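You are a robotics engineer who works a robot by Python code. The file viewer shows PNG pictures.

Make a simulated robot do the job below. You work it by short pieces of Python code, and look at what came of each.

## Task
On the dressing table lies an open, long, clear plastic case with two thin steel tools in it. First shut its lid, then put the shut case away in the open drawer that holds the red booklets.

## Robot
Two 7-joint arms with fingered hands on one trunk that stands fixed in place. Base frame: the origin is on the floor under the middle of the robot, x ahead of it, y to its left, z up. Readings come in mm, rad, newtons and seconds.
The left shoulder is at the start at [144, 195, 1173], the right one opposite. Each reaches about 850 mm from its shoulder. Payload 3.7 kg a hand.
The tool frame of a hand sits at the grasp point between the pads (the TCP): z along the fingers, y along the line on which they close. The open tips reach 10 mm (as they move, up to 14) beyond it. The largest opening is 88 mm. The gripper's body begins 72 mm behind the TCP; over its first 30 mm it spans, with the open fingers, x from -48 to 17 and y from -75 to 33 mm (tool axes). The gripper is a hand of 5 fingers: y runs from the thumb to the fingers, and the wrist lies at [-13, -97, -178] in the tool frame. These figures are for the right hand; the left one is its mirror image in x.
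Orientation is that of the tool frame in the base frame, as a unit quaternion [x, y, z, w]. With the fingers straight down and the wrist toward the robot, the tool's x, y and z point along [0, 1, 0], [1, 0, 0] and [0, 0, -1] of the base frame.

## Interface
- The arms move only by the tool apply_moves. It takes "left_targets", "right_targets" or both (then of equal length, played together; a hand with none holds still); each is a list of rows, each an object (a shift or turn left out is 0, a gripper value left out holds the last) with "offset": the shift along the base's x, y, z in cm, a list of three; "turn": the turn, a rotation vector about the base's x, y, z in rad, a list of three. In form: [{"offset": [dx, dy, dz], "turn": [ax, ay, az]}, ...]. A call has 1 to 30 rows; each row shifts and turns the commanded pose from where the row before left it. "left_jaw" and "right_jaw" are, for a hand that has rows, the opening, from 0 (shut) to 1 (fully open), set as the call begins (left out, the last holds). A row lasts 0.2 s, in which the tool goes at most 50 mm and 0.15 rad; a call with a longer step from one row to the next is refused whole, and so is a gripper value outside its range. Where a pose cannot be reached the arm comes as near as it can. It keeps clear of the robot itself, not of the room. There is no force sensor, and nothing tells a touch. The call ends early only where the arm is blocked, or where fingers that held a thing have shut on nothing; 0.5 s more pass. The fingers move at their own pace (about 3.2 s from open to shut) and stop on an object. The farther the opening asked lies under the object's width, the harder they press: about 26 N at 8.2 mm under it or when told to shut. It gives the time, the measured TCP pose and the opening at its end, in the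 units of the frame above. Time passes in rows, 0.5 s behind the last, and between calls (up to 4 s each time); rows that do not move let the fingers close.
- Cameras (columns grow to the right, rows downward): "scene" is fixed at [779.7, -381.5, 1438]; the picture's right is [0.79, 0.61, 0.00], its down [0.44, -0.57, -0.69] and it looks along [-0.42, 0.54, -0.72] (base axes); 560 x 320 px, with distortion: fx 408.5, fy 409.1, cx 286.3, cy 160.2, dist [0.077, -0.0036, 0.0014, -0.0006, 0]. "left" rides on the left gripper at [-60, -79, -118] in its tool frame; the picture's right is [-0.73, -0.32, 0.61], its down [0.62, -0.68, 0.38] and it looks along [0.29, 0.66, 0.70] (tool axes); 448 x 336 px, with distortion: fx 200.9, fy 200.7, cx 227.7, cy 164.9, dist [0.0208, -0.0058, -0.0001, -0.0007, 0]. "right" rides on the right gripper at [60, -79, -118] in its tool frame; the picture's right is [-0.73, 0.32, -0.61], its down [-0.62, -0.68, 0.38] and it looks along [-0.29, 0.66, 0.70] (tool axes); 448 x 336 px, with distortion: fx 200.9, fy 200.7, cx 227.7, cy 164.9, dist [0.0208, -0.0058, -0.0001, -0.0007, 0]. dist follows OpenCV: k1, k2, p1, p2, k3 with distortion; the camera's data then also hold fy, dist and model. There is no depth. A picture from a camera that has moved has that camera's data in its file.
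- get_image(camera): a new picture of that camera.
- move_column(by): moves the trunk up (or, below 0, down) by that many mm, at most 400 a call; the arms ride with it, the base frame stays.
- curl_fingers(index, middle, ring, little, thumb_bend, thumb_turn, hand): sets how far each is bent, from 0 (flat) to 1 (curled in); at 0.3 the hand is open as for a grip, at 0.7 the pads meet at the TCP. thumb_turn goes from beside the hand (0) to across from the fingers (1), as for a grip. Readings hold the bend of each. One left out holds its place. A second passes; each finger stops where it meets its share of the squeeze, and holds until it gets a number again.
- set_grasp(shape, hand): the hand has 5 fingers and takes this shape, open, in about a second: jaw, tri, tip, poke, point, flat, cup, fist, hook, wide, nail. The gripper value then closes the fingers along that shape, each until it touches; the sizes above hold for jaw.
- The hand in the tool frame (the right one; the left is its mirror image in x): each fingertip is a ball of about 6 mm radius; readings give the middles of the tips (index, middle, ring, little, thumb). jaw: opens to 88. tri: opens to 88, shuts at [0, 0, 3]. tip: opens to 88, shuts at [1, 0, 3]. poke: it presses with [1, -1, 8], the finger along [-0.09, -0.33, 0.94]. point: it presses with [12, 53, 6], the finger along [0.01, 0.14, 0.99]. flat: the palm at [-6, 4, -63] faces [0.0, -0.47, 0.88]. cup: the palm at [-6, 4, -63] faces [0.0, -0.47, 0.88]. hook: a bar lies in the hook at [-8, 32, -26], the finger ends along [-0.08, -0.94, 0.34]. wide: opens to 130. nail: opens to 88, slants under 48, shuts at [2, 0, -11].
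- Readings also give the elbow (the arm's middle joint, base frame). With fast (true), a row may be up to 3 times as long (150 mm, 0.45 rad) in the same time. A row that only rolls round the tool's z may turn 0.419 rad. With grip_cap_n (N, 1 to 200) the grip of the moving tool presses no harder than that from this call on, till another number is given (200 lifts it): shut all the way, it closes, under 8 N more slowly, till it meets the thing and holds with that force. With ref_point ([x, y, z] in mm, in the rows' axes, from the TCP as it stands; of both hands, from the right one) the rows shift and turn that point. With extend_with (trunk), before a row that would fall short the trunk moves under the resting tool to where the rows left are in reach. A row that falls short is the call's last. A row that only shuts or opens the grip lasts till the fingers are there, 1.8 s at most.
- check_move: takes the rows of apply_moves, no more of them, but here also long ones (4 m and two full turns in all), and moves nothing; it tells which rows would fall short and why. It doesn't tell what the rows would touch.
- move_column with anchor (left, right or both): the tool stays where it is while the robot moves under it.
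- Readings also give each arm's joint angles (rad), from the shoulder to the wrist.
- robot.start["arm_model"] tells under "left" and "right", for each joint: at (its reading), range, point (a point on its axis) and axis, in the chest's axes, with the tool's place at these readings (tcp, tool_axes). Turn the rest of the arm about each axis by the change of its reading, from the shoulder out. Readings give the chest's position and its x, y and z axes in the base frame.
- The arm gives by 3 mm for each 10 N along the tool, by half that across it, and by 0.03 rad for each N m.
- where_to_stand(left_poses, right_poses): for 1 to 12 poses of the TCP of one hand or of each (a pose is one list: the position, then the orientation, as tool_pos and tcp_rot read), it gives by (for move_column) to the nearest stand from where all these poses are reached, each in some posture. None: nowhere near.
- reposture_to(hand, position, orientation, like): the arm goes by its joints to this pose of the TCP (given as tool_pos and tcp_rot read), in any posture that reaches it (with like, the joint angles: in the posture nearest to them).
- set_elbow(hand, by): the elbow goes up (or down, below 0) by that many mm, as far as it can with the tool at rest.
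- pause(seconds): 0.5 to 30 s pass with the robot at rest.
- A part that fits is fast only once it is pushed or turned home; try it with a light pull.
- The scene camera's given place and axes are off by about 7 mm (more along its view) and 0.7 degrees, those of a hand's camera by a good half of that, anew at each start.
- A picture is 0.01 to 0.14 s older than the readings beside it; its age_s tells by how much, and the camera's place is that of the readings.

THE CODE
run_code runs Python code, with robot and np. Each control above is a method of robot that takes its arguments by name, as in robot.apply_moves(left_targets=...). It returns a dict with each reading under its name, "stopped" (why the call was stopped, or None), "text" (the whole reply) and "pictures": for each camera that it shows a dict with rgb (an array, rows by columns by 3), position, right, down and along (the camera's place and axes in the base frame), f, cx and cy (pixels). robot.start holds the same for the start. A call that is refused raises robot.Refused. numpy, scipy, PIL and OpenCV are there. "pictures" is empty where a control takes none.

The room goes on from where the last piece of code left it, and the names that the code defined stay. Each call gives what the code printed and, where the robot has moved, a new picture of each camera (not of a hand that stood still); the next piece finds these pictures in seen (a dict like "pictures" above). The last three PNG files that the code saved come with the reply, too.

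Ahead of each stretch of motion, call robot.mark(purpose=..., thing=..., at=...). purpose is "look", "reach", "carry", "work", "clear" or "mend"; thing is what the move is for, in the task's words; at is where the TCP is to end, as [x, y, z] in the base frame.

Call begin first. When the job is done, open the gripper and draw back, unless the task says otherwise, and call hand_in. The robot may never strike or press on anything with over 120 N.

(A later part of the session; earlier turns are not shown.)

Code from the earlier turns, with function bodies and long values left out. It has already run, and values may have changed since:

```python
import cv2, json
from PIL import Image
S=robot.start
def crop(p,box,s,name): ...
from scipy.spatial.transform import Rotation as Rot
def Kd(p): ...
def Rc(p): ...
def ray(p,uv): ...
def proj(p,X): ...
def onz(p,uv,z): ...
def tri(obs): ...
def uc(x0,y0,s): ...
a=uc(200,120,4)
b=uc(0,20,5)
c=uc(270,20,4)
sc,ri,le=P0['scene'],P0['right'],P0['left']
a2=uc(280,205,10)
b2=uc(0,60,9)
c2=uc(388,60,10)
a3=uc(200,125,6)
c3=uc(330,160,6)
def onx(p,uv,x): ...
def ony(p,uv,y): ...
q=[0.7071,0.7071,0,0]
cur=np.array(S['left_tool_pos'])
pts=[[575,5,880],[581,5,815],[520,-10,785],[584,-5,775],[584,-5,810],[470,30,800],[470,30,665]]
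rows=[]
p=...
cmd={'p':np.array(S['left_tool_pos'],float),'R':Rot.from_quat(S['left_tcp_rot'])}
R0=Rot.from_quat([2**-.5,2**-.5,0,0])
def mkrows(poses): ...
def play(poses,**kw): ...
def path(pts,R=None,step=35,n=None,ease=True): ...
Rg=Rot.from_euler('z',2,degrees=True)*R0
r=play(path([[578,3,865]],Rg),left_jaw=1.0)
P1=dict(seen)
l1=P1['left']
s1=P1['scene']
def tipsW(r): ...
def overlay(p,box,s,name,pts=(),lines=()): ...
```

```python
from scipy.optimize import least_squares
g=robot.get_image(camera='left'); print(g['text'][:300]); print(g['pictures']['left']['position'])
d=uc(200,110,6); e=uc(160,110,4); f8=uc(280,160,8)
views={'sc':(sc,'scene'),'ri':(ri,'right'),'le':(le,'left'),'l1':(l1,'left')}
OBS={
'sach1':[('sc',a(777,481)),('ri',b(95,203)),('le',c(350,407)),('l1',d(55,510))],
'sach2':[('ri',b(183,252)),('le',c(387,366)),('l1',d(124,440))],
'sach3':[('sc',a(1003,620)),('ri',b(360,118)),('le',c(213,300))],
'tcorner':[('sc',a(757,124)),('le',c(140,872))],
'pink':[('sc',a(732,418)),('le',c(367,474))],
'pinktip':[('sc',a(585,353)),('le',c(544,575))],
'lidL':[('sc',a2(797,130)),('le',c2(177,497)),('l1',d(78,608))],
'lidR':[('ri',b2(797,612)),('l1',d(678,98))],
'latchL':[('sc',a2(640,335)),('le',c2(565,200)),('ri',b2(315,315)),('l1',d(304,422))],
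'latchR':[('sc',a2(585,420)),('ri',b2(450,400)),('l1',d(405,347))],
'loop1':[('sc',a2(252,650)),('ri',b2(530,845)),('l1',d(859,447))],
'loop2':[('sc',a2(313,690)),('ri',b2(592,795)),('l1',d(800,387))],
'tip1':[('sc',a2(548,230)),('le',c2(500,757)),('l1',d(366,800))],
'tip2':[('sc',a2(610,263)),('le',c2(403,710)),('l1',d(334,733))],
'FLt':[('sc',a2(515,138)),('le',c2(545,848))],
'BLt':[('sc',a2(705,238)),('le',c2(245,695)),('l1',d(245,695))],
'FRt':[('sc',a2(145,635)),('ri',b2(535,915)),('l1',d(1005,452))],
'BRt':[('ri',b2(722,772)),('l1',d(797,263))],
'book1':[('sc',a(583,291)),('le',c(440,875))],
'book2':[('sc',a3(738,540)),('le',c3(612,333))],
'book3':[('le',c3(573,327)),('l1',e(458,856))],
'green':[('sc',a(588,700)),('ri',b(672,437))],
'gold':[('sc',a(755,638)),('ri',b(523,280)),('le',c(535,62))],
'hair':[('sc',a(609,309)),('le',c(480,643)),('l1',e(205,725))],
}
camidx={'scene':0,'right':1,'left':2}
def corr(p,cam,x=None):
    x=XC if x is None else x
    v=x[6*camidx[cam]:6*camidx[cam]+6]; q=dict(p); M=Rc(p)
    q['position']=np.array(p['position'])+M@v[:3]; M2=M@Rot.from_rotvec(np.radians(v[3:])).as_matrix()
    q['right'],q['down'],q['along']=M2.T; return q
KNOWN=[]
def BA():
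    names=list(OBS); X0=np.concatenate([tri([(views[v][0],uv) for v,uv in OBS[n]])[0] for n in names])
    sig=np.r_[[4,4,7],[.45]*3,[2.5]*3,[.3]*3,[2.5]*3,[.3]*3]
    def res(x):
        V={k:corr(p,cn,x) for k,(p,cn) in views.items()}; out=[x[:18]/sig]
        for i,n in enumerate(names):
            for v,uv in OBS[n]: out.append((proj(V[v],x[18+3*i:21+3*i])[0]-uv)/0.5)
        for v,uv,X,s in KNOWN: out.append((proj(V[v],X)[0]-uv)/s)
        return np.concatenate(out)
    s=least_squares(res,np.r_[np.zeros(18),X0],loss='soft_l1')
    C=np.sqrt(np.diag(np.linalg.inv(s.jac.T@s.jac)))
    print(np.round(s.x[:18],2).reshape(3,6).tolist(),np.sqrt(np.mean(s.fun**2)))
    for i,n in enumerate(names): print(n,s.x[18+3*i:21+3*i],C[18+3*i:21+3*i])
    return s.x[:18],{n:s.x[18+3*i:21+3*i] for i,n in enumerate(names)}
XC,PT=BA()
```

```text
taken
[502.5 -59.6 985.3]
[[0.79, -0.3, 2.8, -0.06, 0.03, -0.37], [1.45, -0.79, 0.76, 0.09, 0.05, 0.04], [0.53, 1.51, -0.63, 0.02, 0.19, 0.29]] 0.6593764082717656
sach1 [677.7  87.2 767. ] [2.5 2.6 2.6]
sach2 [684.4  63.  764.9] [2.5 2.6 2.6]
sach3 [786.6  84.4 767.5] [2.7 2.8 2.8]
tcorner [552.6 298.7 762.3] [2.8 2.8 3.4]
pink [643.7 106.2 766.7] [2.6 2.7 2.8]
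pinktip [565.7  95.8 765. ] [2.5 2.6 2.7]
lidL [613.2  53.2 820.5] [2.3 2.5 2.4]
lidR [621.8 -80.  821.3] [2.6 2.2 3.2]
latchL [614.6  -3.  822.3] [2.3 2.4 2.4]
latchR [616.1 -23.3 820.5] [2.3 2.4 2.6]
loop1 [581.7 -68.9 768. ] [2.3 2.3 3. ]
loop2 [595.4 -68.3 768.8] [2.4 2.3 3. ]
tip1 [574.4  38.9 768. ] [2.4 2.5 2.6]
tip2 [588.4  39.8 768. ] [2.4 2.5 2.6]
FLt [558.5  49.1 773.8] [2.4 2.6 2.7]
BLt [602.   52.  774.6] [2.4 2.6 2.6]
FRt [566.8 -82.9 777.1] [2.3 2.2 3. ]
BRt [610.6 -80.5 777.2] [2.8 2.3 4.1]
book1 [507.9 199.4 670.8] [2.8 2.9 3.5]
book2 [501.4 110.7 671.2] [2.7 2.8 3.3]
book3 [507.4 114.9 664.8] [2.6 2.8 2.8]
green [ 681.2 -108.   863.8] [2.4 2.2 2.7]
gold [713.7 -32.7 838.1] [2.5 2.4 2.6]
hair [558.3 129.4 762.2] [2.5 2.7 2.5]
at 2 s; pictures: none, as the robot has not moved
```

```python
Rg=Rot.from_euler('z',3.4,degrees=True)*R0
IDX=np.array([-5.2,49.0,2.1])
def tcp_for_index(X,R=Rg): return np.array(X,float)-R.apply(IDX)
def arc(ang,rad,y): return [606.5+rad*np.cos(np.radians(ang)),y,777+rad*np.sin(np.radians(ang))]
poses=path([tcp_for_index([631,0,835]),tcp_for_index([630,0,812])],Rg,n=4)
r=play(poses)
robot.mark(purpose='work',thing='lid of the clear plastic case',at=[float(v) for v in tcp_for_index(arc(165,37,-20))])
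poses=[(tcp_for_index(arc(t,rd,y)),Rg) for t,rd,y in [(63,39,-2),(71,38,-4),(80,37,-5),(90,37,-5)]]
r=play(poses)
print(tipsW(r))
```

```text
t: 3.8
left_tool_pos: [580.4, 0.8, 813.9]
left_tcp_rot: [0.686, 0.728, -0.001, 0.001]
left_finger_gap: 87.4
left_shape: jaw
left_bend: [0.3, 0.3, 0.3, 0.3, 0.3, 0.97]
left_fingertips: [[-5.2, 49.0, 2.1], [9.4, 50.4, 2.9], [23.4, 49.6, 0.2], [35.3, 47.8, -16.4], [0.6, -49.8, 1.4]]
left_joint angles: [0.942, 0.319, -1.035, 1.878, 0.124, -1.618, 1.11]
left_elbow: [348.4, 275.3, 918.1]
left joints allow a turn about the tool's z of: [4.014, -0.698]
trunk travel left (down, up): [-194.0, 221.0]
chest position: [124.0, -0.7, 1180.3]
chest axes: [[0.9488, 0.0, -0.3158], [0.0, 1.0, 0.0], [0.3158, 0.0, 0.9488]]
stopped None cmd [580.8   2.3 814.1]
t: 5.1
left_tool_pos: [558.0, -3.5, 817.7]
left_tcp_rot: [0.686, 0.728, -0.001, 0.001]
left_finger_gap: 87.4
left_shape: jaw
left_bend: [0.3, 0.3, 0.3, 0.3, 0.3, 0.97]
left_fingertips: [[-5.2, 49.0, 2.1], [9.4, 50.4, 2.9], [23.4, 49.6, 0.2], [35.3, 47.8, -16.4], [0.6, -49.8, 1.4]]
left_joint angles: [0.915, 0.319, -1.051, 1.946, 0.094, -1.669, 1.131]
left_elbow: [335.8, 274.4, 911.8]
left joints allow a turn about the tool's z of: [4.189, -0.524]
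trunk travel left (down, up): [-194.0, 221.0]
chest position: [124.1, -0.7, 1180.3]
chest axes: [[0.9488, 0.0, -0.3159], [0.0, 1.0, 0.0], [0.3159, 0.0, 0.9488]]
stopped None cmd [557.3  -2.7 816.1]
[[607.2  -5.8 815.6]
 [607.8   8.9 814.8]
 [606.1  22.8 817.4]
 [603.6  34.6 834. ]
 [508.3  -5.9 816.3]]
at 5 s; pictures: scene, left
```

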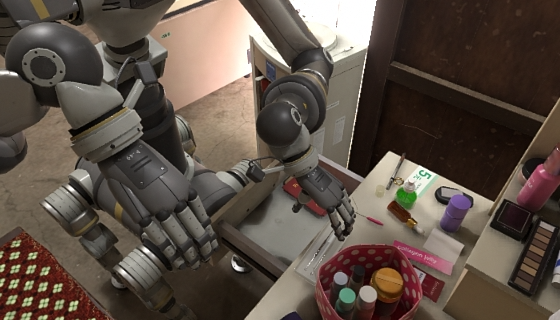

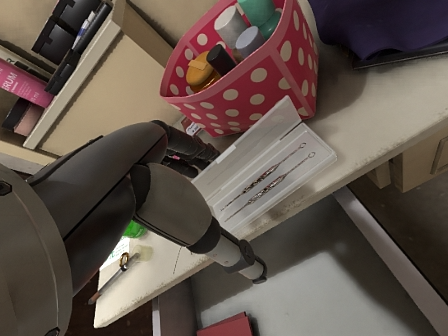

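```python
l2=seen['left']; s2=seen['scene']
out=[PT[k] for k in ('FLt','BLt','BRt','FRt','FLt')]
overlay(corr(l2,'left'),(180,85,350,250),6,'a.png',[PT[k] for k in ('loop1','loop2','tip1','tip2')],[out])
overlay(corr(s2,'scene'),(280,190,380,295),9,'b.png',list(tipsW(r))+[PT[k] for k in ('loop1','loop2','tip1','tip2')],[out])
```

```text
at 5 s; pictures: a.png, b.png
```

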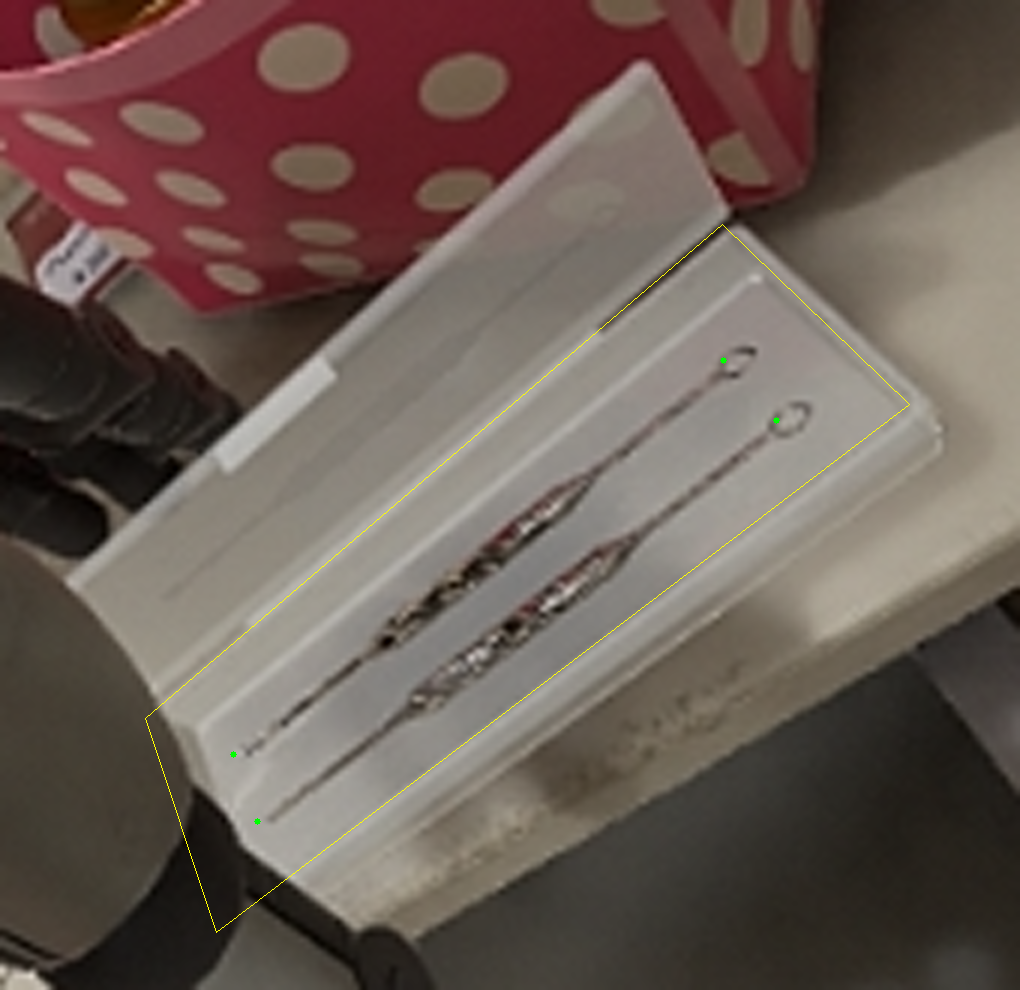

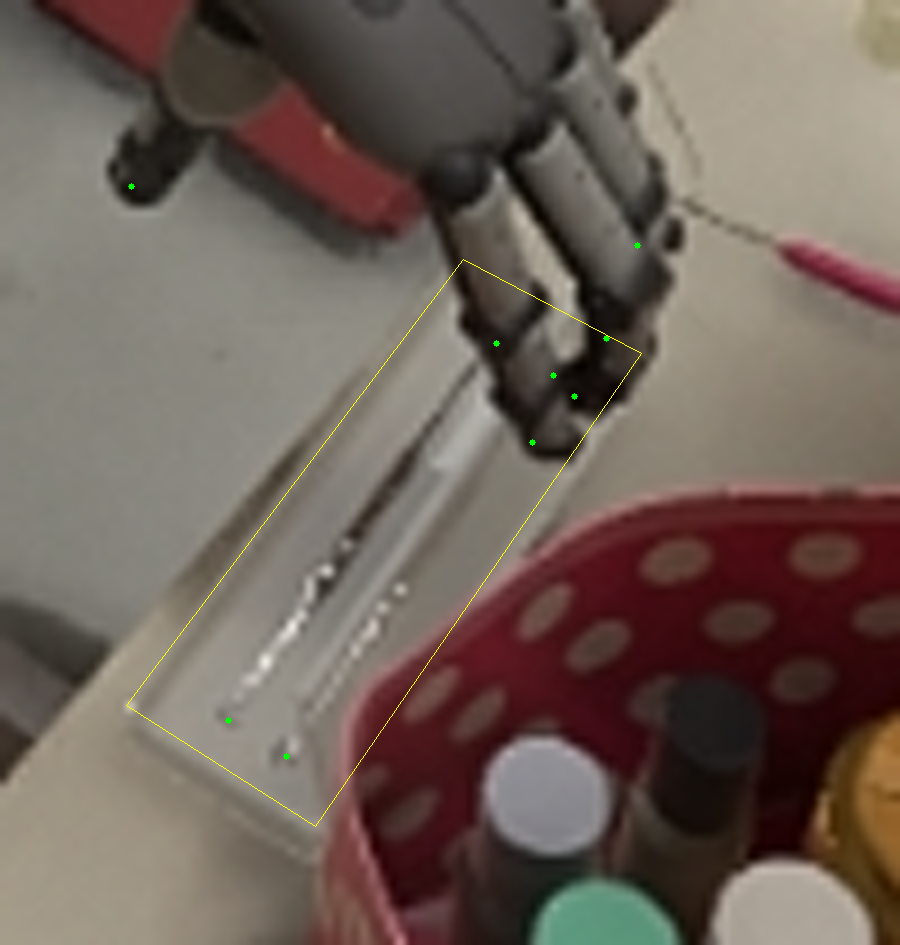

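```python
poses=[(tcp_for_index(arc(t,rd,y)),Rg) for t,rd,y in [(99,37,-7),(110,37,-9),(122,37,-12),(134,37,-15),(146,37,-17),(156,37,-19),(163,37.5,-20),(167,38,-20)]]
r=play(poses)
print(tipsW(r))
```

```text
t: 6.9
left_tool_pos: [518.7, -19.8, 788.4]
left_tcp_rot: [0.686, 0.728, -0.001, 0.001]
left_finger_gap: 87.5
left_shape: jaw
left_bend: [0.3, 0.3, 0.3, 0.3, 0.3, 0.97]
left_fingertips: [[-5.2, 49.0, 2.1], [9.4, 50.4, 2.9], [23.4, 49.6, 0.2], [35.3, 47.8, -16.4], [0.6, -49.8, 1.4]]
left_joint angles: [0.843, 0.309, -1.133, 1.97, 0.003, -1.669, 1.204]
left_elbow: [318.6, 270.8, 902.2]
left joints allow a turn about the tool's z of: [4.363, -1.047]
trunk travel left (down, up): [-194.0, 221.0]
chest position: [124.0, -0.6, 1180.4]
chest axes: [[0.9489, 0.0, -0.3157], [0.0, 1.0, -0.0001], [0.3157, 0.0, 0.9489]]
stopped None cmd [520.3 -17.7 787.6]
[[567.9 -22.1 786.3]
 [568.5  -7.4 785.5]
 [566.8   6.5 788.1]
 [564.3  18.3 804.7]
 [469.  -22.2 787. ]]
at 7 s; pictures: scene, left
```

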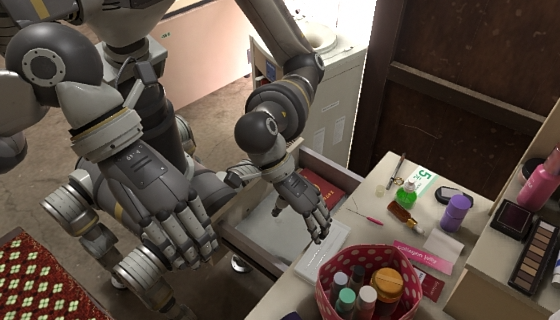

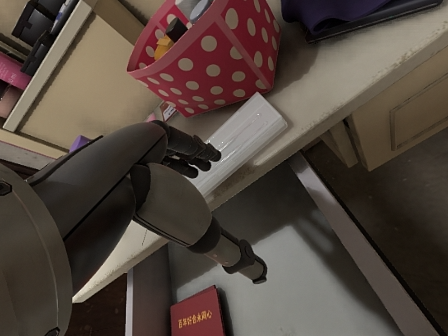

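```python
l3=seen['left']; s3=seen['scene']; r3=r
crop(l3,(180,80,300,210),8,'a.png')
overlay(corr(l3,'left'),(180,80,300,210),8,'b.png',list(tipsW(r)),[out])
overlay(corr(s3,'scene'),(280,190,380,295),9,'c.png',list(tipsW(r)),[out])
```

```text
at 7 s; pictures: a.png, b.png, c.png
```

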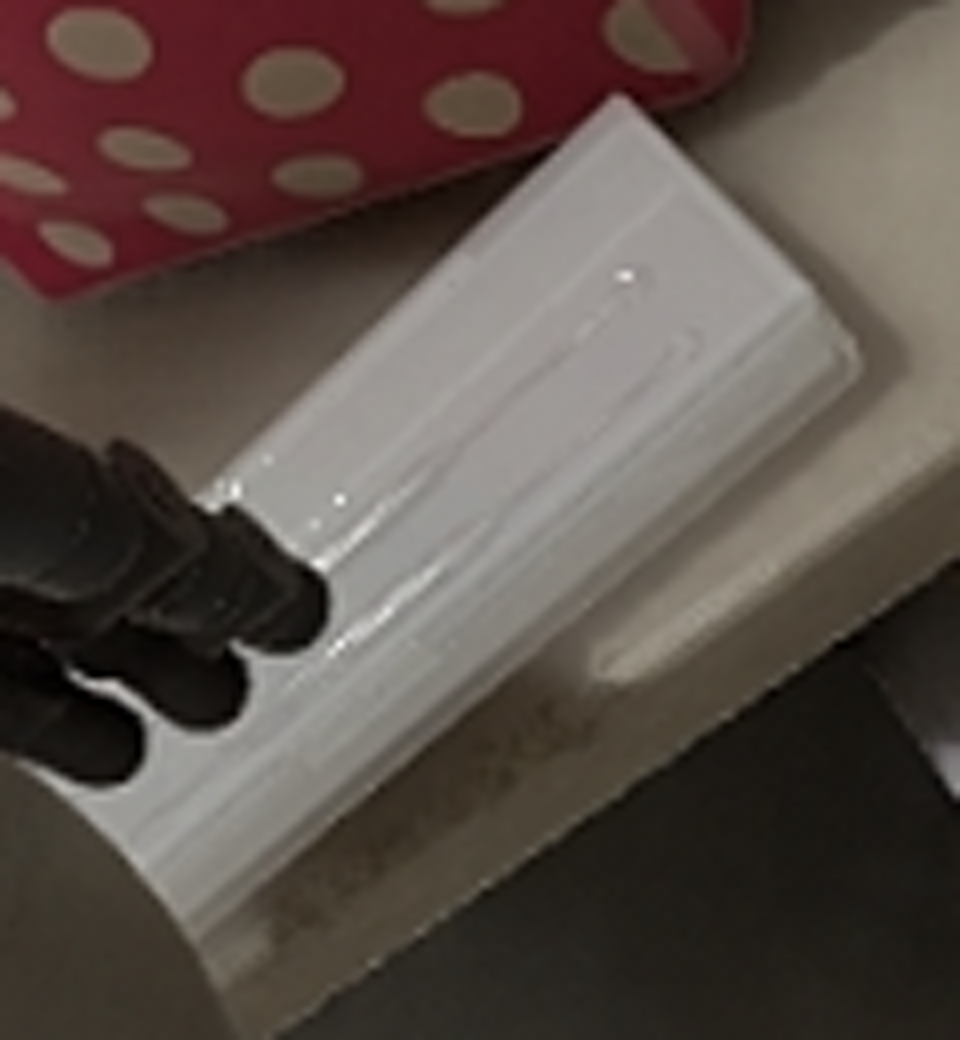

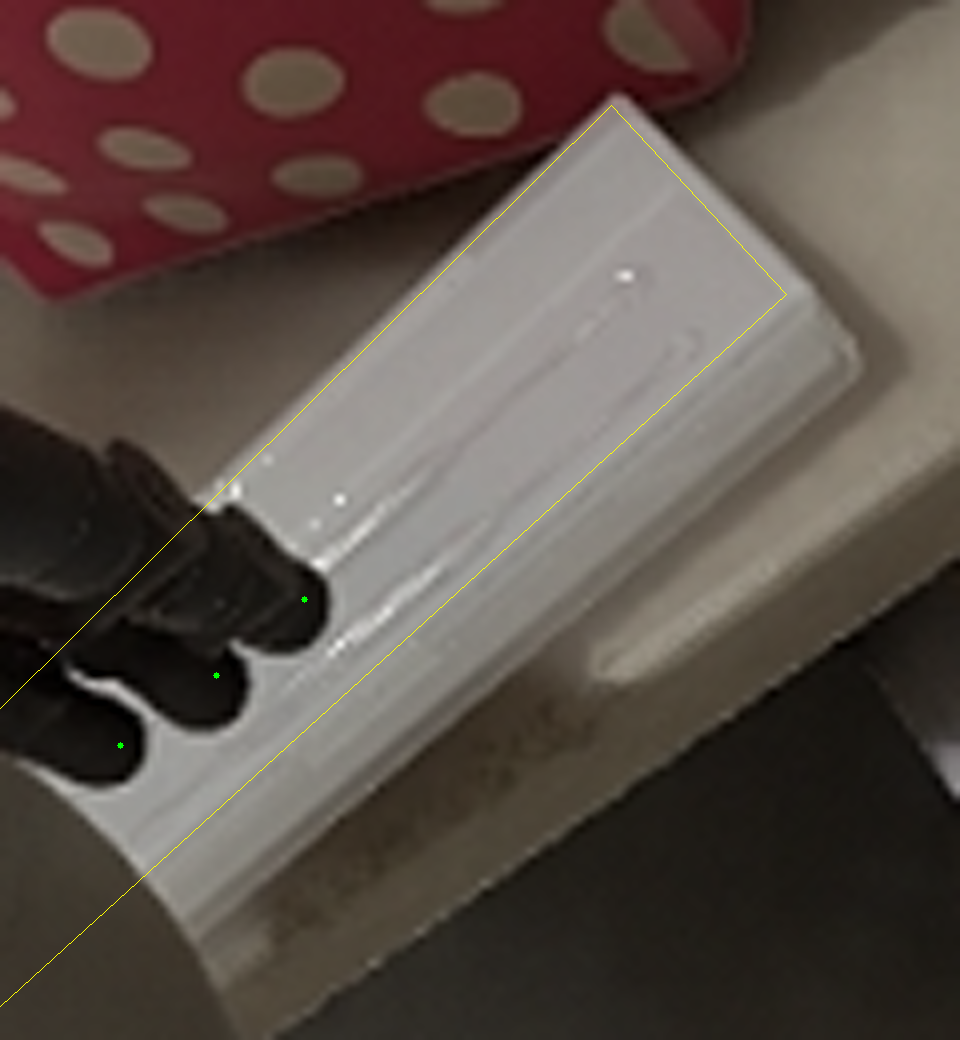

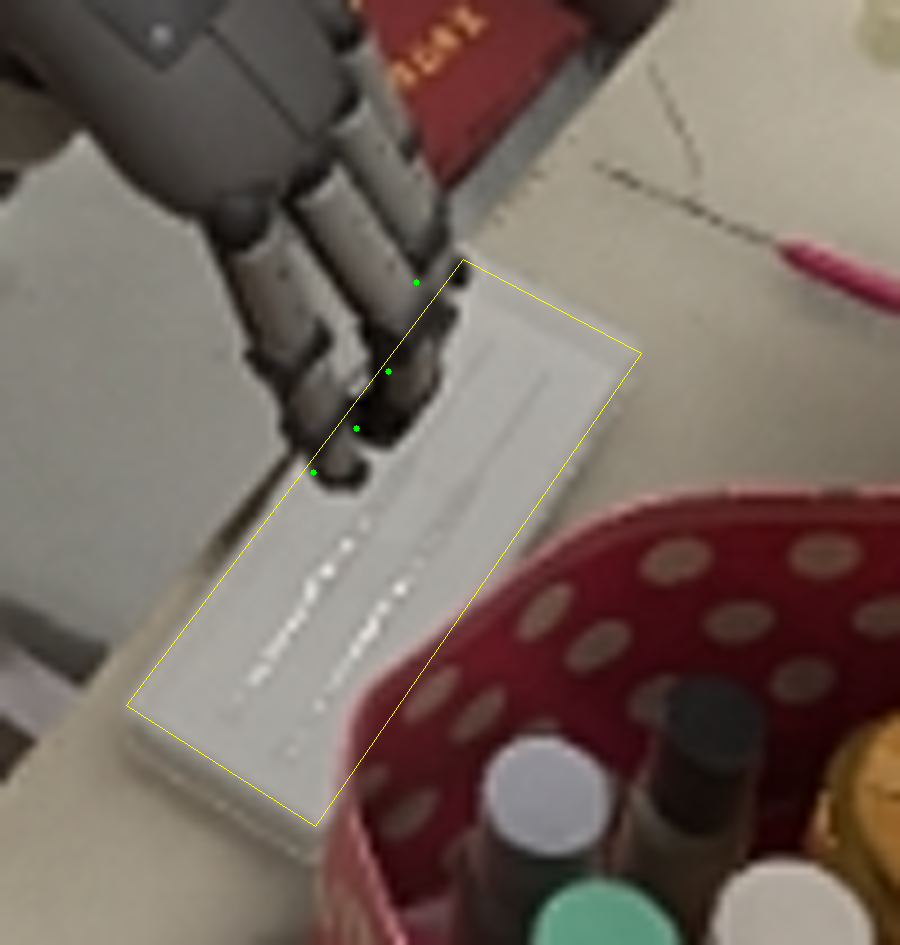

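```python
p=cmd['p'].copy()
robot.mark(purpose='work',thing='lid of the clear plastic case',at=[float(v) for v in p+[1,0,-6]])
r=play([(p+[0.5,0,-3],Rg),(p+[1,0,-6],Rg)])
print(tipsW(r))
l4=robot.get_image(camera='left')['pictures']['left']; r4=r
crop(l4,(180,80,300,210),8,'a.png')
```

```text
t: 7.8
left_tool_pos: [520.0, -20.5, 786.1]
left_tcp_rot: [0.686, 0.727, 0.005, 0.008]
left_finger_gap: 86.9
left_shape: jaw
left_bend: [0.3, 0.31, 0.3, 0.3, 0.3, 0.97]
left_fingertips: [[-5.2, 49.0, 2.1], [10.4, 49.5, 2.1], [23.4, 49.6, 0.2], [35.3, 47.8, -16.4], [0.6, -49.8, 1.4]]
left_joint angles: [0.84, 0.307, -1.14, 1.962, -0.016, -1.655, 1.21]
left_elbow: [315.0, 272.2, 897.7]
left joints allow a turn about the tool's z of: [4.363, -1.222]
trunk travel left (down, up): [-194.0, 221.0]
chest position: [123.8, -0.1, 1179.4]
chest axes: [[0.9493, 0.0, -0.3145], [0.0, 1.0, -0.0001], [0.3145, 0.0001, 0.9493]]
stopped None cmd [521.3 -17.7 781.6]
[[569.2 -22.9 784.9]
 [568.8  -7.3 784.9]
 [568.2   5.7 786.7]
 [565.4  17.6 803.2]
 [470.3 -22.8 783.8]]
at 8 s; pictures: scene, a.png
```

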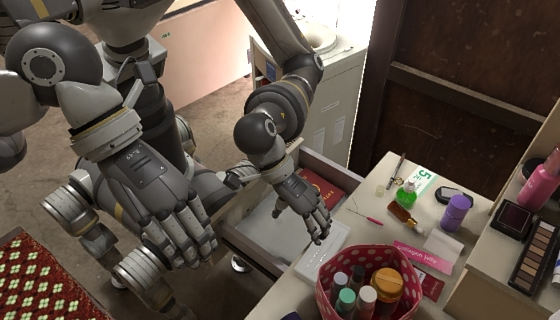

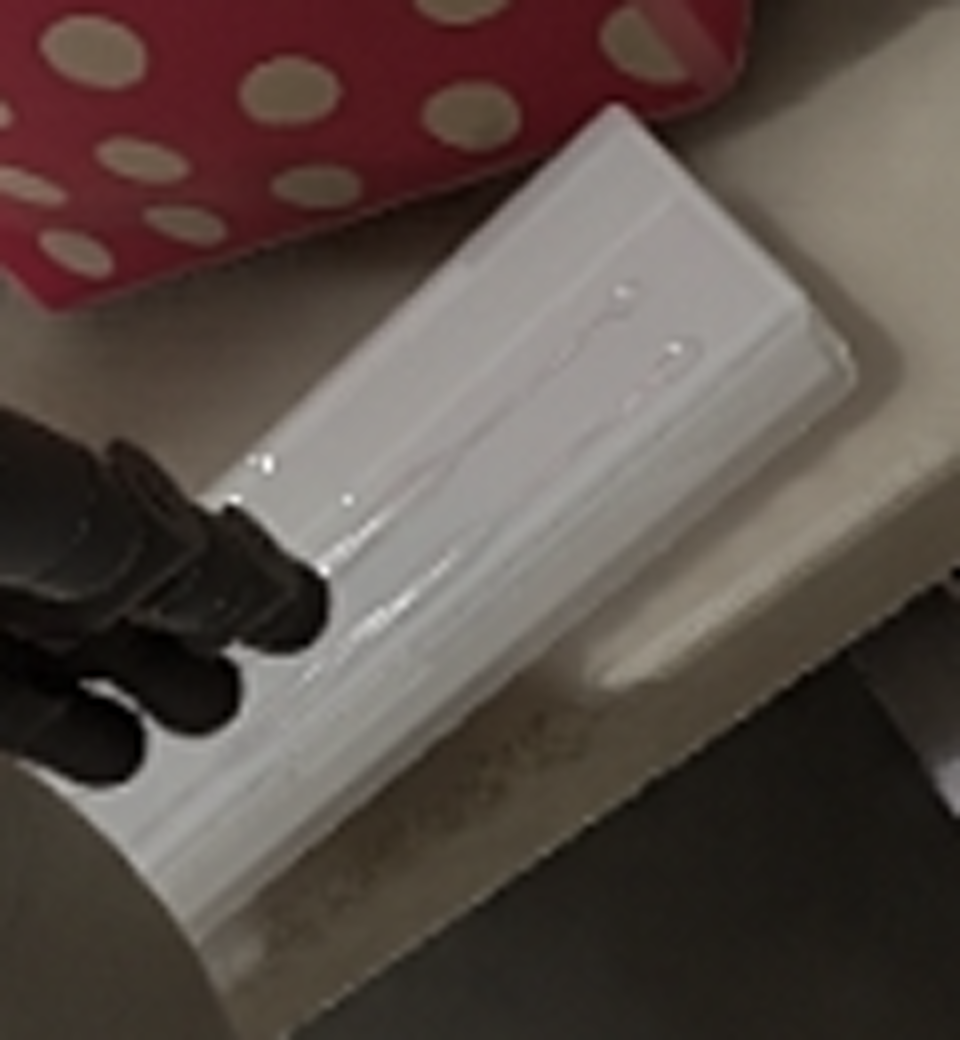

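```python
def avg(cam,n=6):
    ps=[robot.get_image(camera=cam)['pictures'][cam] for _ in range(n)]
    q=dict(ps[-1]); q['rgb']=np.mean([p['rgb'].astype(np.float32) for p in ps],0); return q
l4=avg('left'); s4=avg('scene')
def enh(p,box,s,lo,hi):
    x0,y0,x1,y1=box
    c=cv2.resize(p['rgb'][y0:y1,x0:x1].astype(np.float32),None,fx=s,fy=s,interpolation=cv2.INTER_CUBIC)
    return np.clip((c-lo)/(hi-lo)*255,0,255).astype(np.uint8)
Image.fromarray(enh(l4,(195,85,295,200),9,70,180)).save('a.png')
Image.fromarray(enh(l2,(270,88,345,180),11,60,180)).save('b.png')
Image.fromarray(np.hstack([enh(sc,(290,255,325,292),16,70,200),enh(s4,(290,255,325,292),16,70,200)])).save('c.png')
```

```text
at 8 s; pictures: a.png, b.png, c.png
```

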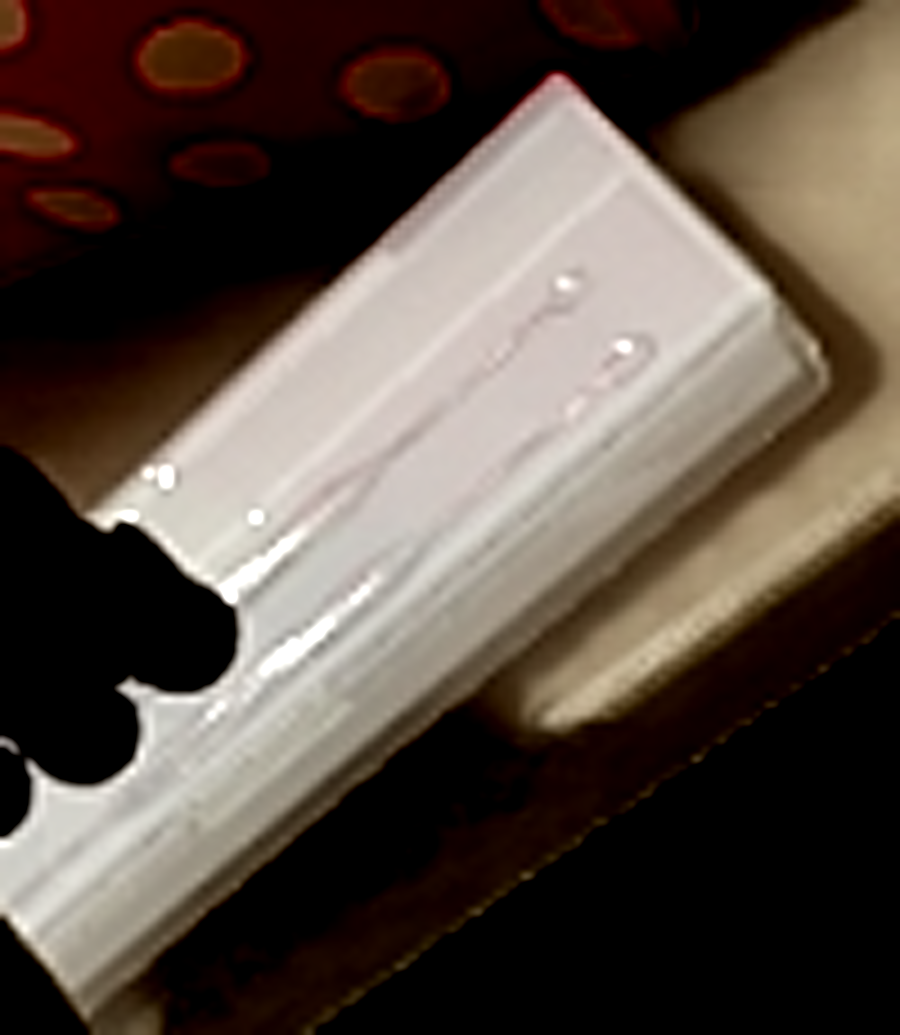

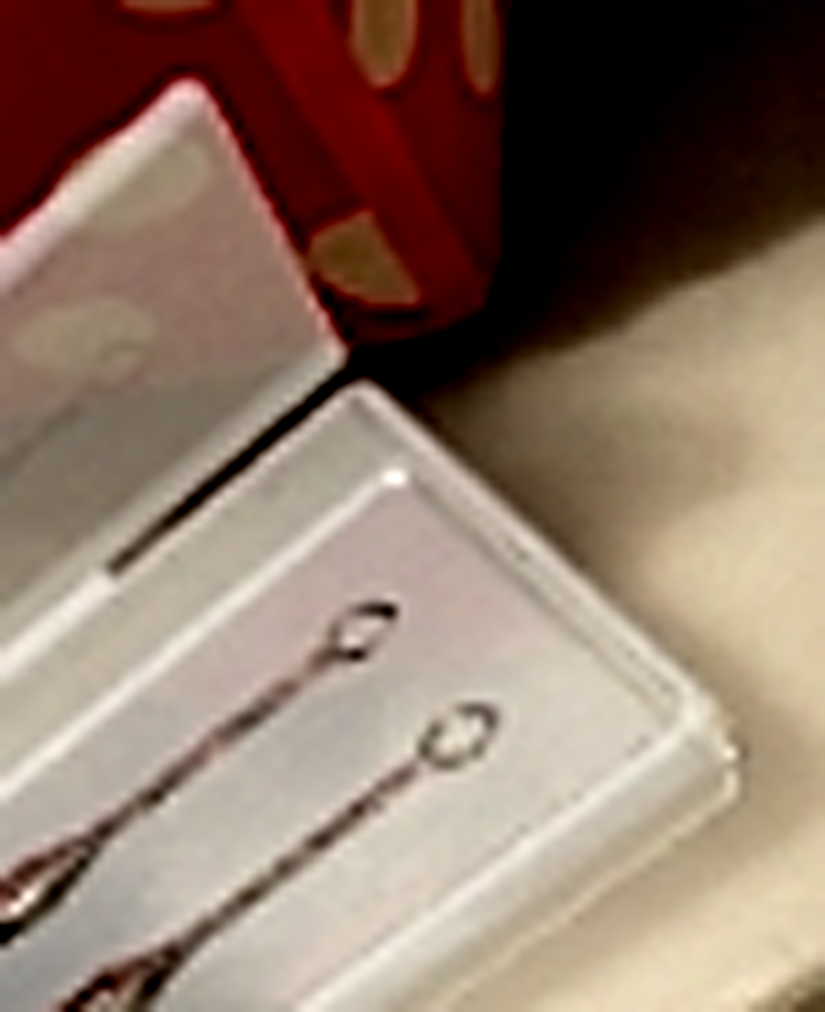

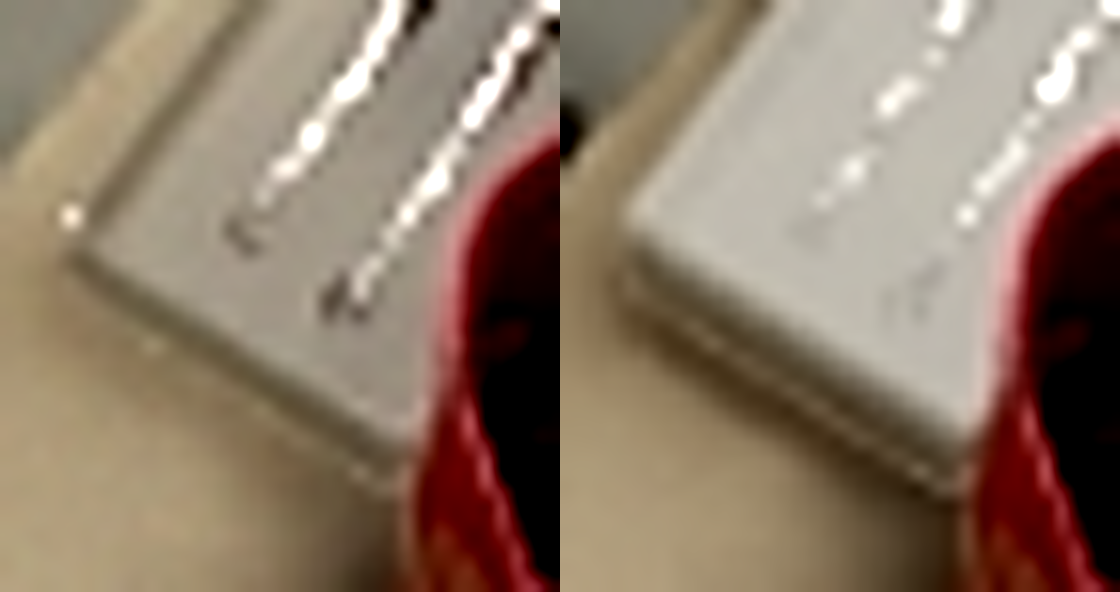

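```python
g4=uc(195,85,9); g2=uc(270,88,11); h2=uc(180,85,6); gs=uc(290,255,16)
views['l2']=(l2,'left'); views['l4']=(l4,'left')
OBS['loop1']+=[('l2',g2(458,735)),('l4',g4(630,355))]
OBS['loop2']+=[('l2',g2(362,630)),('l4',g4(563,290))]
OBS['tip1']+=[('l2',h2(268,822))]; OBS['tip2']+=[('l2',h2(243,754))]
OBS['FRt']=[('ri',b2(535,915)),('l1',d(1003,452)),('l2',g2(710,708))]
OBS['BRt']+=[('l2',g2(360,378))]
OBS['FRb']=[('l1',d(1007,480)),('l2',g2(742,785)),('l4',g4(831,385)),('ri',b2(535,940)),('sc',gs(62,282))]
OBS['cFR']=[('l4',g4(768,287)),('sc',gs(66,213))]
OBS['basketc']=[('l1',d(240,298)),('l2',h2(203,315)),('l4',uc(180,80,8)(55,313)),('le',c(452,285))]
XC,PT=BA()
L4=corr(l4,'left');L2=corr(l2,'left')
fb=onz(L4,g4(831,385),765);print('bottom',fb)
for n_,uv in [('lid top',(768,287)),('lid bottom',(778,310)),('rim',(790,325))]: print(n_,onx(L4,g4(*uv),fb[0]))
print('lid back',onx(L4,g4(556,72),fb[0]+44.5))
fb2=onz(L2,g2(742,785),765);print('bottom',fb2,onx(L2,g2(710,708),fb2[0]),onx(L2,g2(360,378),fb2[0]+44.5))
```

```text
[[2.03, 0.67, 1.4, -0.12, -0.27, -0.73], [3.83, -0.22, -0.1, 0.14, 0.0, -0.42], [0.35, 0.38, 0.46, -0.51, 0.62, 0.04]] 0.9148425234339549
sach1 [675.9  86.4 765. ] [2.6 2.5 2.6]
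sach2 [682.8  62.2 763. ] [2.6 2.5 2.7]
sach3 [785.4  84.7 765.3] [2.9 2.8 3. ]
tcorner [549.5 296.9 761. ] [3.1 2.8 3.6]
pink [641.9 105.1 765. ] [2.7 2.6 2.8]
pinktip [564.1  94.1 763.5] [2.7 2.5 2.7]
lidL [612.1  52.2 819.3] [2.4 2.4 2.4]
lidR [622.9 -80.6 818.3] [2.7 2.2 3. ]
latchL [613.7  -3.9 821.2] [2.3 2.3 2.4]
latchR [615.6 -24.  818.8] [2.3 2.3 2.5]
loop1 [581.1 -70.9 766.1] [2.3 2.2 2.4]
loop2 [594.8 -69.8 766.5] [2.3 2.2 2.4]
tip1 [573.   37.2 766.2] [2.5 2.4 2.5]
tip2 [587.1  38.2 766.2] [2.5 2.4 2.5]
FLt [557.3  47.2 772.4] [2.5 2.5 2.6]
BLt [600.6  50.7 773.4] [2.5 2.5 2.5]
FRt [566.6 -84.3 775.3] [2.4 2.2 3. ]
BRt [610.7 -82.2 773.7] [2.8 2.2 3.3]
book1 [504.7 197.  668.7] [3.2 2.7 3.6]
book2 [498.8 107.9 669.2] [3.  2.7 3.2]
book3 [504.6 112.5 664.5] [3.  2.6 2.7]
green [ 681.4 -109.1  862.7] [2.3 2.4 2.7]
gold [713.4 -33.1 836.5] [2.5 2.4 2.6]
hair [556.4 127.8 761. ] [2.7 2.5 2.5]
FRb [566.9 -84.6 760.3] [2.3 2.2 2.4]
cFR [566.7 -85.7 776.5] [2.4 2.2 2.4]
basketc [697.5  17.  759.4] [2.6 2.4 2.6]
bottom [562.6 -84.9 765. ]
lid top [562.6 -85.7 780.6]
lid bottom [562.6 -85.2 777.5]
rim [562.6 -85.3 775. ]
lid back [607.1 -82.4 779.8]
bottom [564.6 -84.4 765. ] [564.6 -84.9 777.8] [609.1 -82.4 775.5]
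at 8 s; pictures: none, as the robot has not moved
```

```python
Rg=Rot.from_euler('z',4.0,degrees=True)*R0
robot.mark(purpose='reach',thing='shut plastic case',at=[582.5,2,777])
r=play(path([[521,-17,793],[530,-13,802],[565,-3,804],[582,2,798]],Rg,n=6),left_jaw=0.72)
print(tipsW(r)); r5=r
l5=avg('left'); s5=avg('scene',3)
out=[PT[k]*[1,1,0]+[0,0,777.5] for k in ('FLt','BLt','BRt','FRt','FLt')]
overlay(corr(l5,'left'),(170,90,370,280),5,'a.png',list(tipsW(r)),[out])
Image.fromarray(enh(l5,(190,100,370,270),6,50,190)).save('b.png')
overlay(corr(s5,'scene'),(280,190,380,295),9,'c.png',list(tipsW(r)),[out])
```

```text
t: 9.5
left_tool_pos: [581.5, 1.4, 798.0]
left_tcp_rot: [0.683, 0.73, -0.002, -0.001]
left_finger_gap: 65.0
left_shape: jaw
left_bend: [0.42, 0.42, 0.41, 0.42, 0.39, 0.99]
left_fingertips: [[-5.0, 37.0, 2.8], [8.8, 37.4, 2.7], [22.8, 38.2, -0.2], [36.1, 38.8, -11.2], [-0.3, -37.5, 3.9]]
left_joint angles: [0.93, 0.318, -1.052, 1.841, 0.106, -1.581, 1.127]
left_elbow: [343.7, 273.0, 916.1]
left joints allow a turn about the tool's z of: [4.014, -1.222]
trunk travel left (down, up): [-194.0, 221.0]
chest position: [125.2, -1.3, 1179.0]
chest axes: [[0.9488, 0.0, -0.316], [0.0, 1.0, 0.0], [0.316, 0.0, 0.9488]]
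stopped None cmd [582.   2. 798.]
[[618.7  -1.1 795. ]
 [618.2  12.7 795.1]
 [618.1  26.7 798. ]
 [617.9  40.  809. ]
 [544.1  -1.4 794.3]]
at 9 s; pictures: scene, left, a.png, b.png, c.png
```

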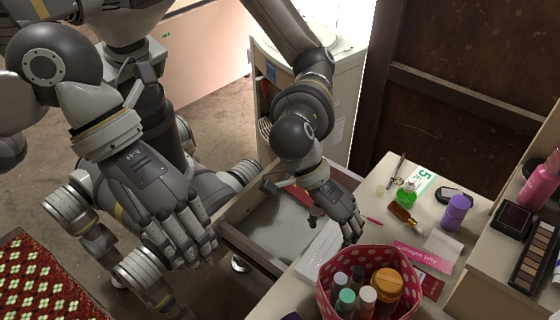

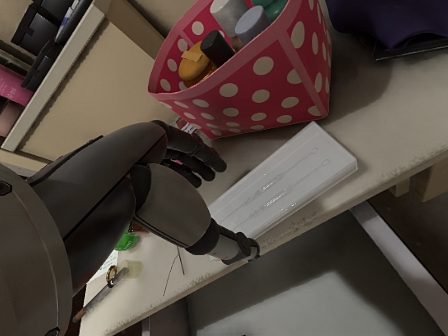

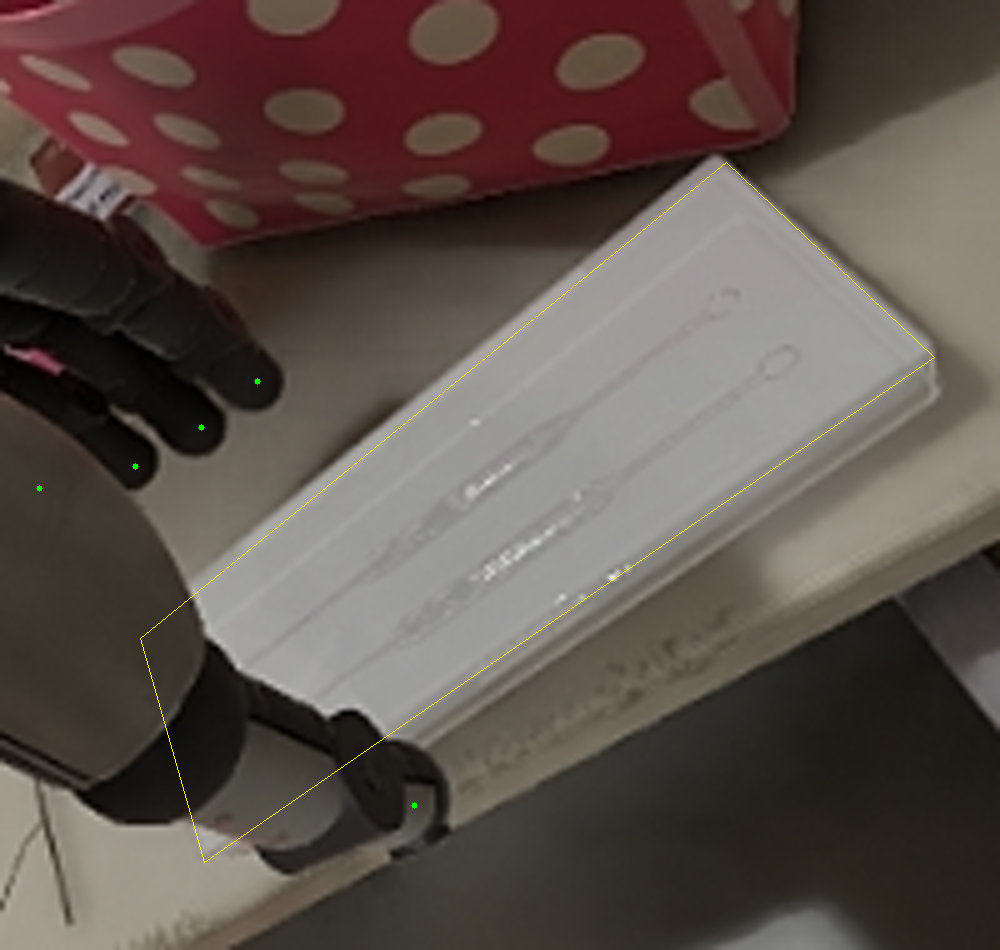

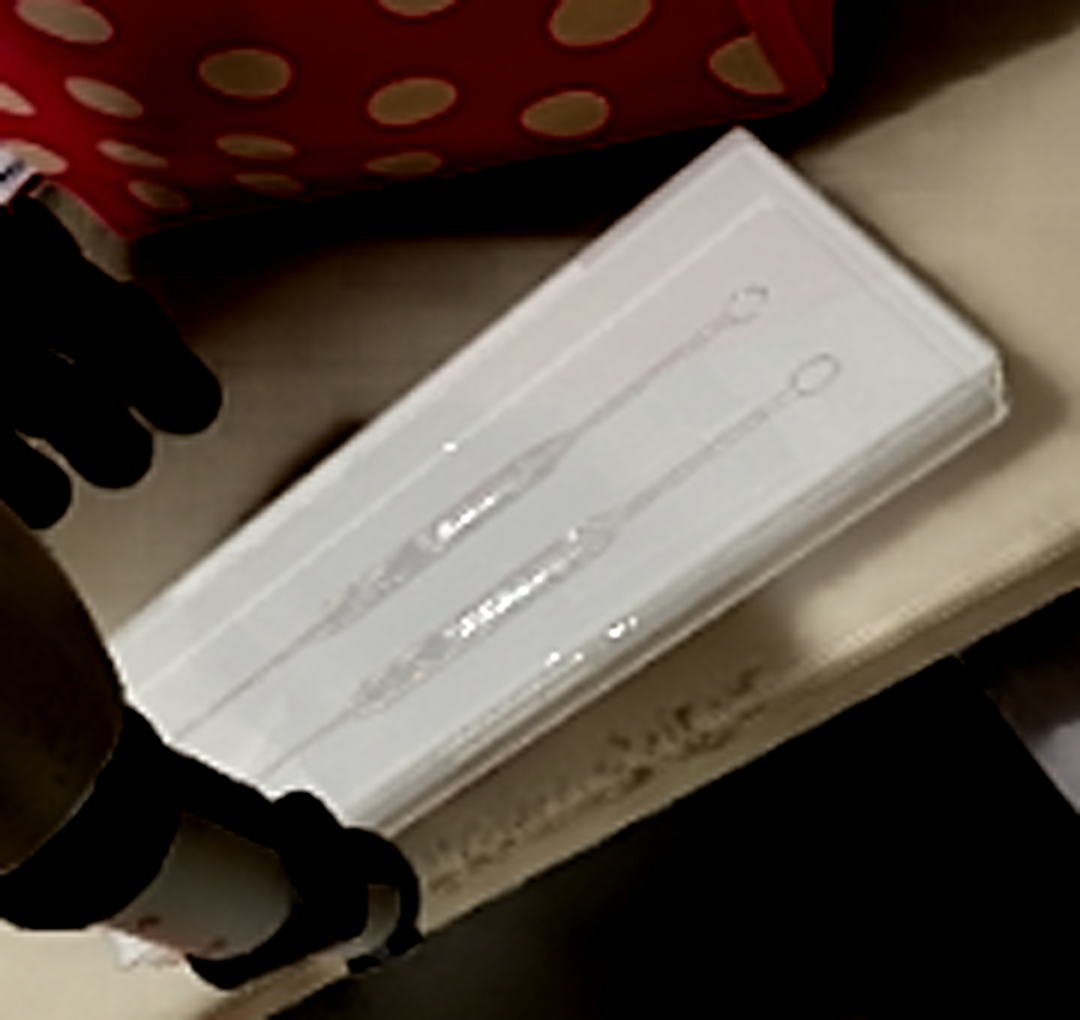

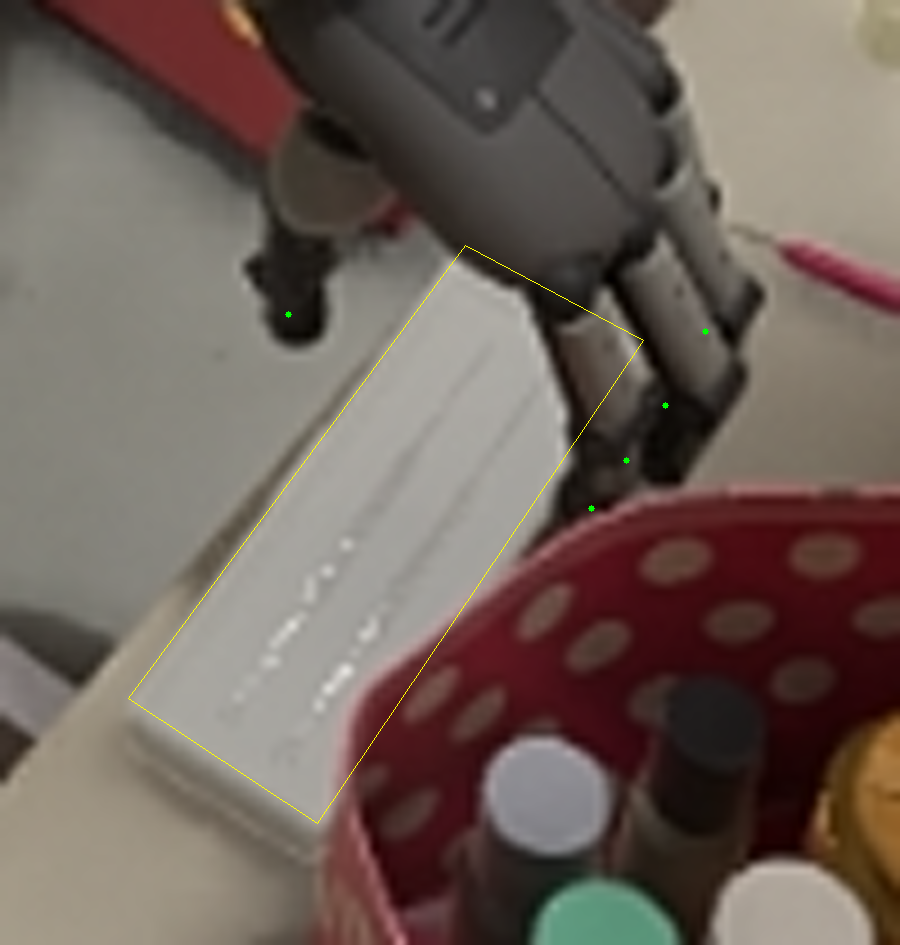

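```python
g5=uc(190,100,6); L5=corr(l5,'left')
fr=tri([(L4,g4(768,287)),(L5,g5(1000,357))]); bk=tri([(L4,g4(556,72)),(L5,g5(738,126))]); bt=tri([(L4,g4(831,385)),(L5,g5(1008,413))])
print('front',fr,'back',bk,'bottom',bt)
assert fr[0][2]-bk[0][2]<2.0
r=play(path([[583,2.5,774]],Rg,n=3))
print(tipsW(r))
r=play([(cmd['p'],Rg)]*2,left_jaw=0.0,grip_cap_n=10)
print(tipsW(r))
```

```text
front (array([569.6, -85.7, 773.4]), array([0.1, 0.1])) back (array([617. , -82.4, 772.5]), array([0., 0.])) bottom (array([570.9, -84.9, 755.4]), array([0.1, 0.1]))
t: 10.6
left_tool_pos: [583.3, 1.8, 775.0]
left_tcp_rot: [0.682, 0.731, -0.001, 0.0]
left_finger_gap: 63.0
left_shape: jaw
left_bend: [0.41, 0.41, 0.41, 0.42, 0.42, 0.99]
left_fingertips: [[-5.2, 38.0, 3.4], [8.7, 37.9, 2.9], [22.8, 38.2, -0.2], [36.1, 38.8, -11.2], [0.4, -38.4, 1.9]]
left_joint angles: [0.904, 0.318, -1.061, 1.791, 0.082, -1.517, 1.134]
left_elbow: [334.2, 272.8, 912.6]
left joints allow a turn about the tool's z of: [4.014, -1.222]
trunk travel left (down, up): [-194.0, 221.0]
chest position: [125.2, -1.2, 1179.0]
chest axes: [[0.9488, 0.0, -0.316], [0.0, 1.0, -0.0001], [0.316, 0.0001, 0.9488]]
stopped None cmd [583.    2.5 774. ]
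[[621.6  -0.8 771.6]
 [620.5  13.1 772. ]
 [619.8  27.2 775.1]
 [619.5  40.5 786.1]
 [545.   -0.5 773.2]]
t: 12.4
left_tool_pos: [581.4, 1.7, 775.2]
left_tcp_rot: [0.682, 0.731, 0.0, 0.001]
left_finger_gap: 39.9
left_shape: jaw
left_bend: [0.52, 0.52, 0.52, 0.57, 0.52, 1.0]
left_fingertips: [[-4.9, 25.6, 2.4], [8.2, 25.5, 3.0], [22.7, 25.9, 1.0], [36.3, 22.4, -10.0], [-0.9, -28.0, 2.5]]
left_joint angles: [0.904, 0.316, -1.063, 1.791, 0.08, -1.518, 1.134]
left_elbow: [334.2, 272.8, 912.6]
left joints allow a turn about the tool's z of: [4.014, -1.222]
trunk travel left (down, up): [-194.0, 221.0]
chest position: [125.2, -1.3, 1179.0]
chest axes: [[0.9487, 0.0, -0.316], [0.0, 1.0, 0.0], [0.316, 0.0, 0.9487]]
stopped None cmd [583.    2.5 774. ]
[[607.3  -1.4 772.8]
 [606.3  11.6 772.2]
 [605.7  26.1 774.2]
 [601.2  39.5 785.2]
 [553.5  -1.1 772.7]]
at 12 s; pictures: scene, left
```

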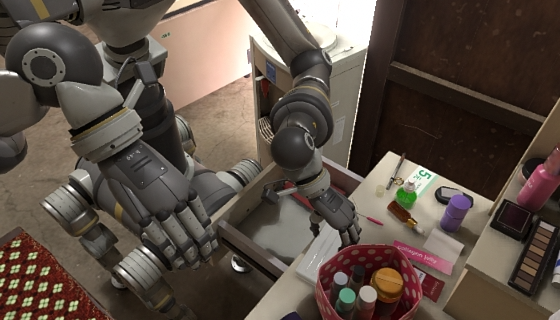

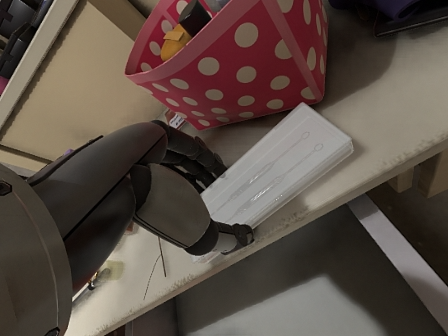

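```python
r6=r; l6=avg('left'); s6=avg('scene',3)
overlay(corr(l6,'left'),(170,85,370,280),5,'a.png',list(tipsW(r)),[out])
Image.fromarray(enh(l6,(185,95,365,270),6,50,190)).save('b.png')
overlay(corr(s6,'scene'),(280,190,380,295),9,'c.png',list(tipsW(r)),[out])
SC=corr(sc,'scene');RI=corr(ri,'right');LE=corr(le,'left')
for z in (710,720,730):
    print(z,'R side in',onz(SC,a3(140,570),z),onz(SC,a3(530,850),z),onz(RI,b(200,765),z),onz(L4,(288,158),z),onz(L4,(400,335),z),'| L side in',onz(SC,a3(607,143),z),onz(SC,a3(968,345),z),onz(LE,c(320,775),z),onz(LE,c(712,1210),z))
print('floor/front',onx(SC,a3(215,612),358),onx(SC,a3(480,355),358))
```

```text
710 R side in [357.1 -60.8 710. ] [534.5 -59.8 710. ] [555.7 -61.7 710. ] [573.7 -66.6 710. ] [421.  -62.4 710. ] | L side in [356.3 216.6 710. ] [532.7 216.1 710. ] [557.2 208.2 710. ] [381.5 204.1 710. ]
720 R side in [362.9 -65.2 720. ] [537.9 -64.2 720. ] [553.1 -64.5 720. ] [566.9 -67.5 720. ] [422.3 -63.6 720. ] | L side in [362.2 208.4 720. ] [536.1 207.9 720. ] [554.8 208.2 720. ] [383.  204.2 720. ]
730 R side in [368.8 -69.6 730. ] [541.2 -68.6 730. ] [550.5 -67.3 730. ] [560.2 -68.4 730. ] [423.5 -64.7 730. ] | L side in [368.  200.2 730. ] [539.5 199.7 730. ] [552.3 208.2 730. ] [384.5 204.3 730. ]
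floor/front [358.  -30.3 649.8] [358.  129.6 653.8]
at 12 s; pictures: a.png, b.png, c.png
```

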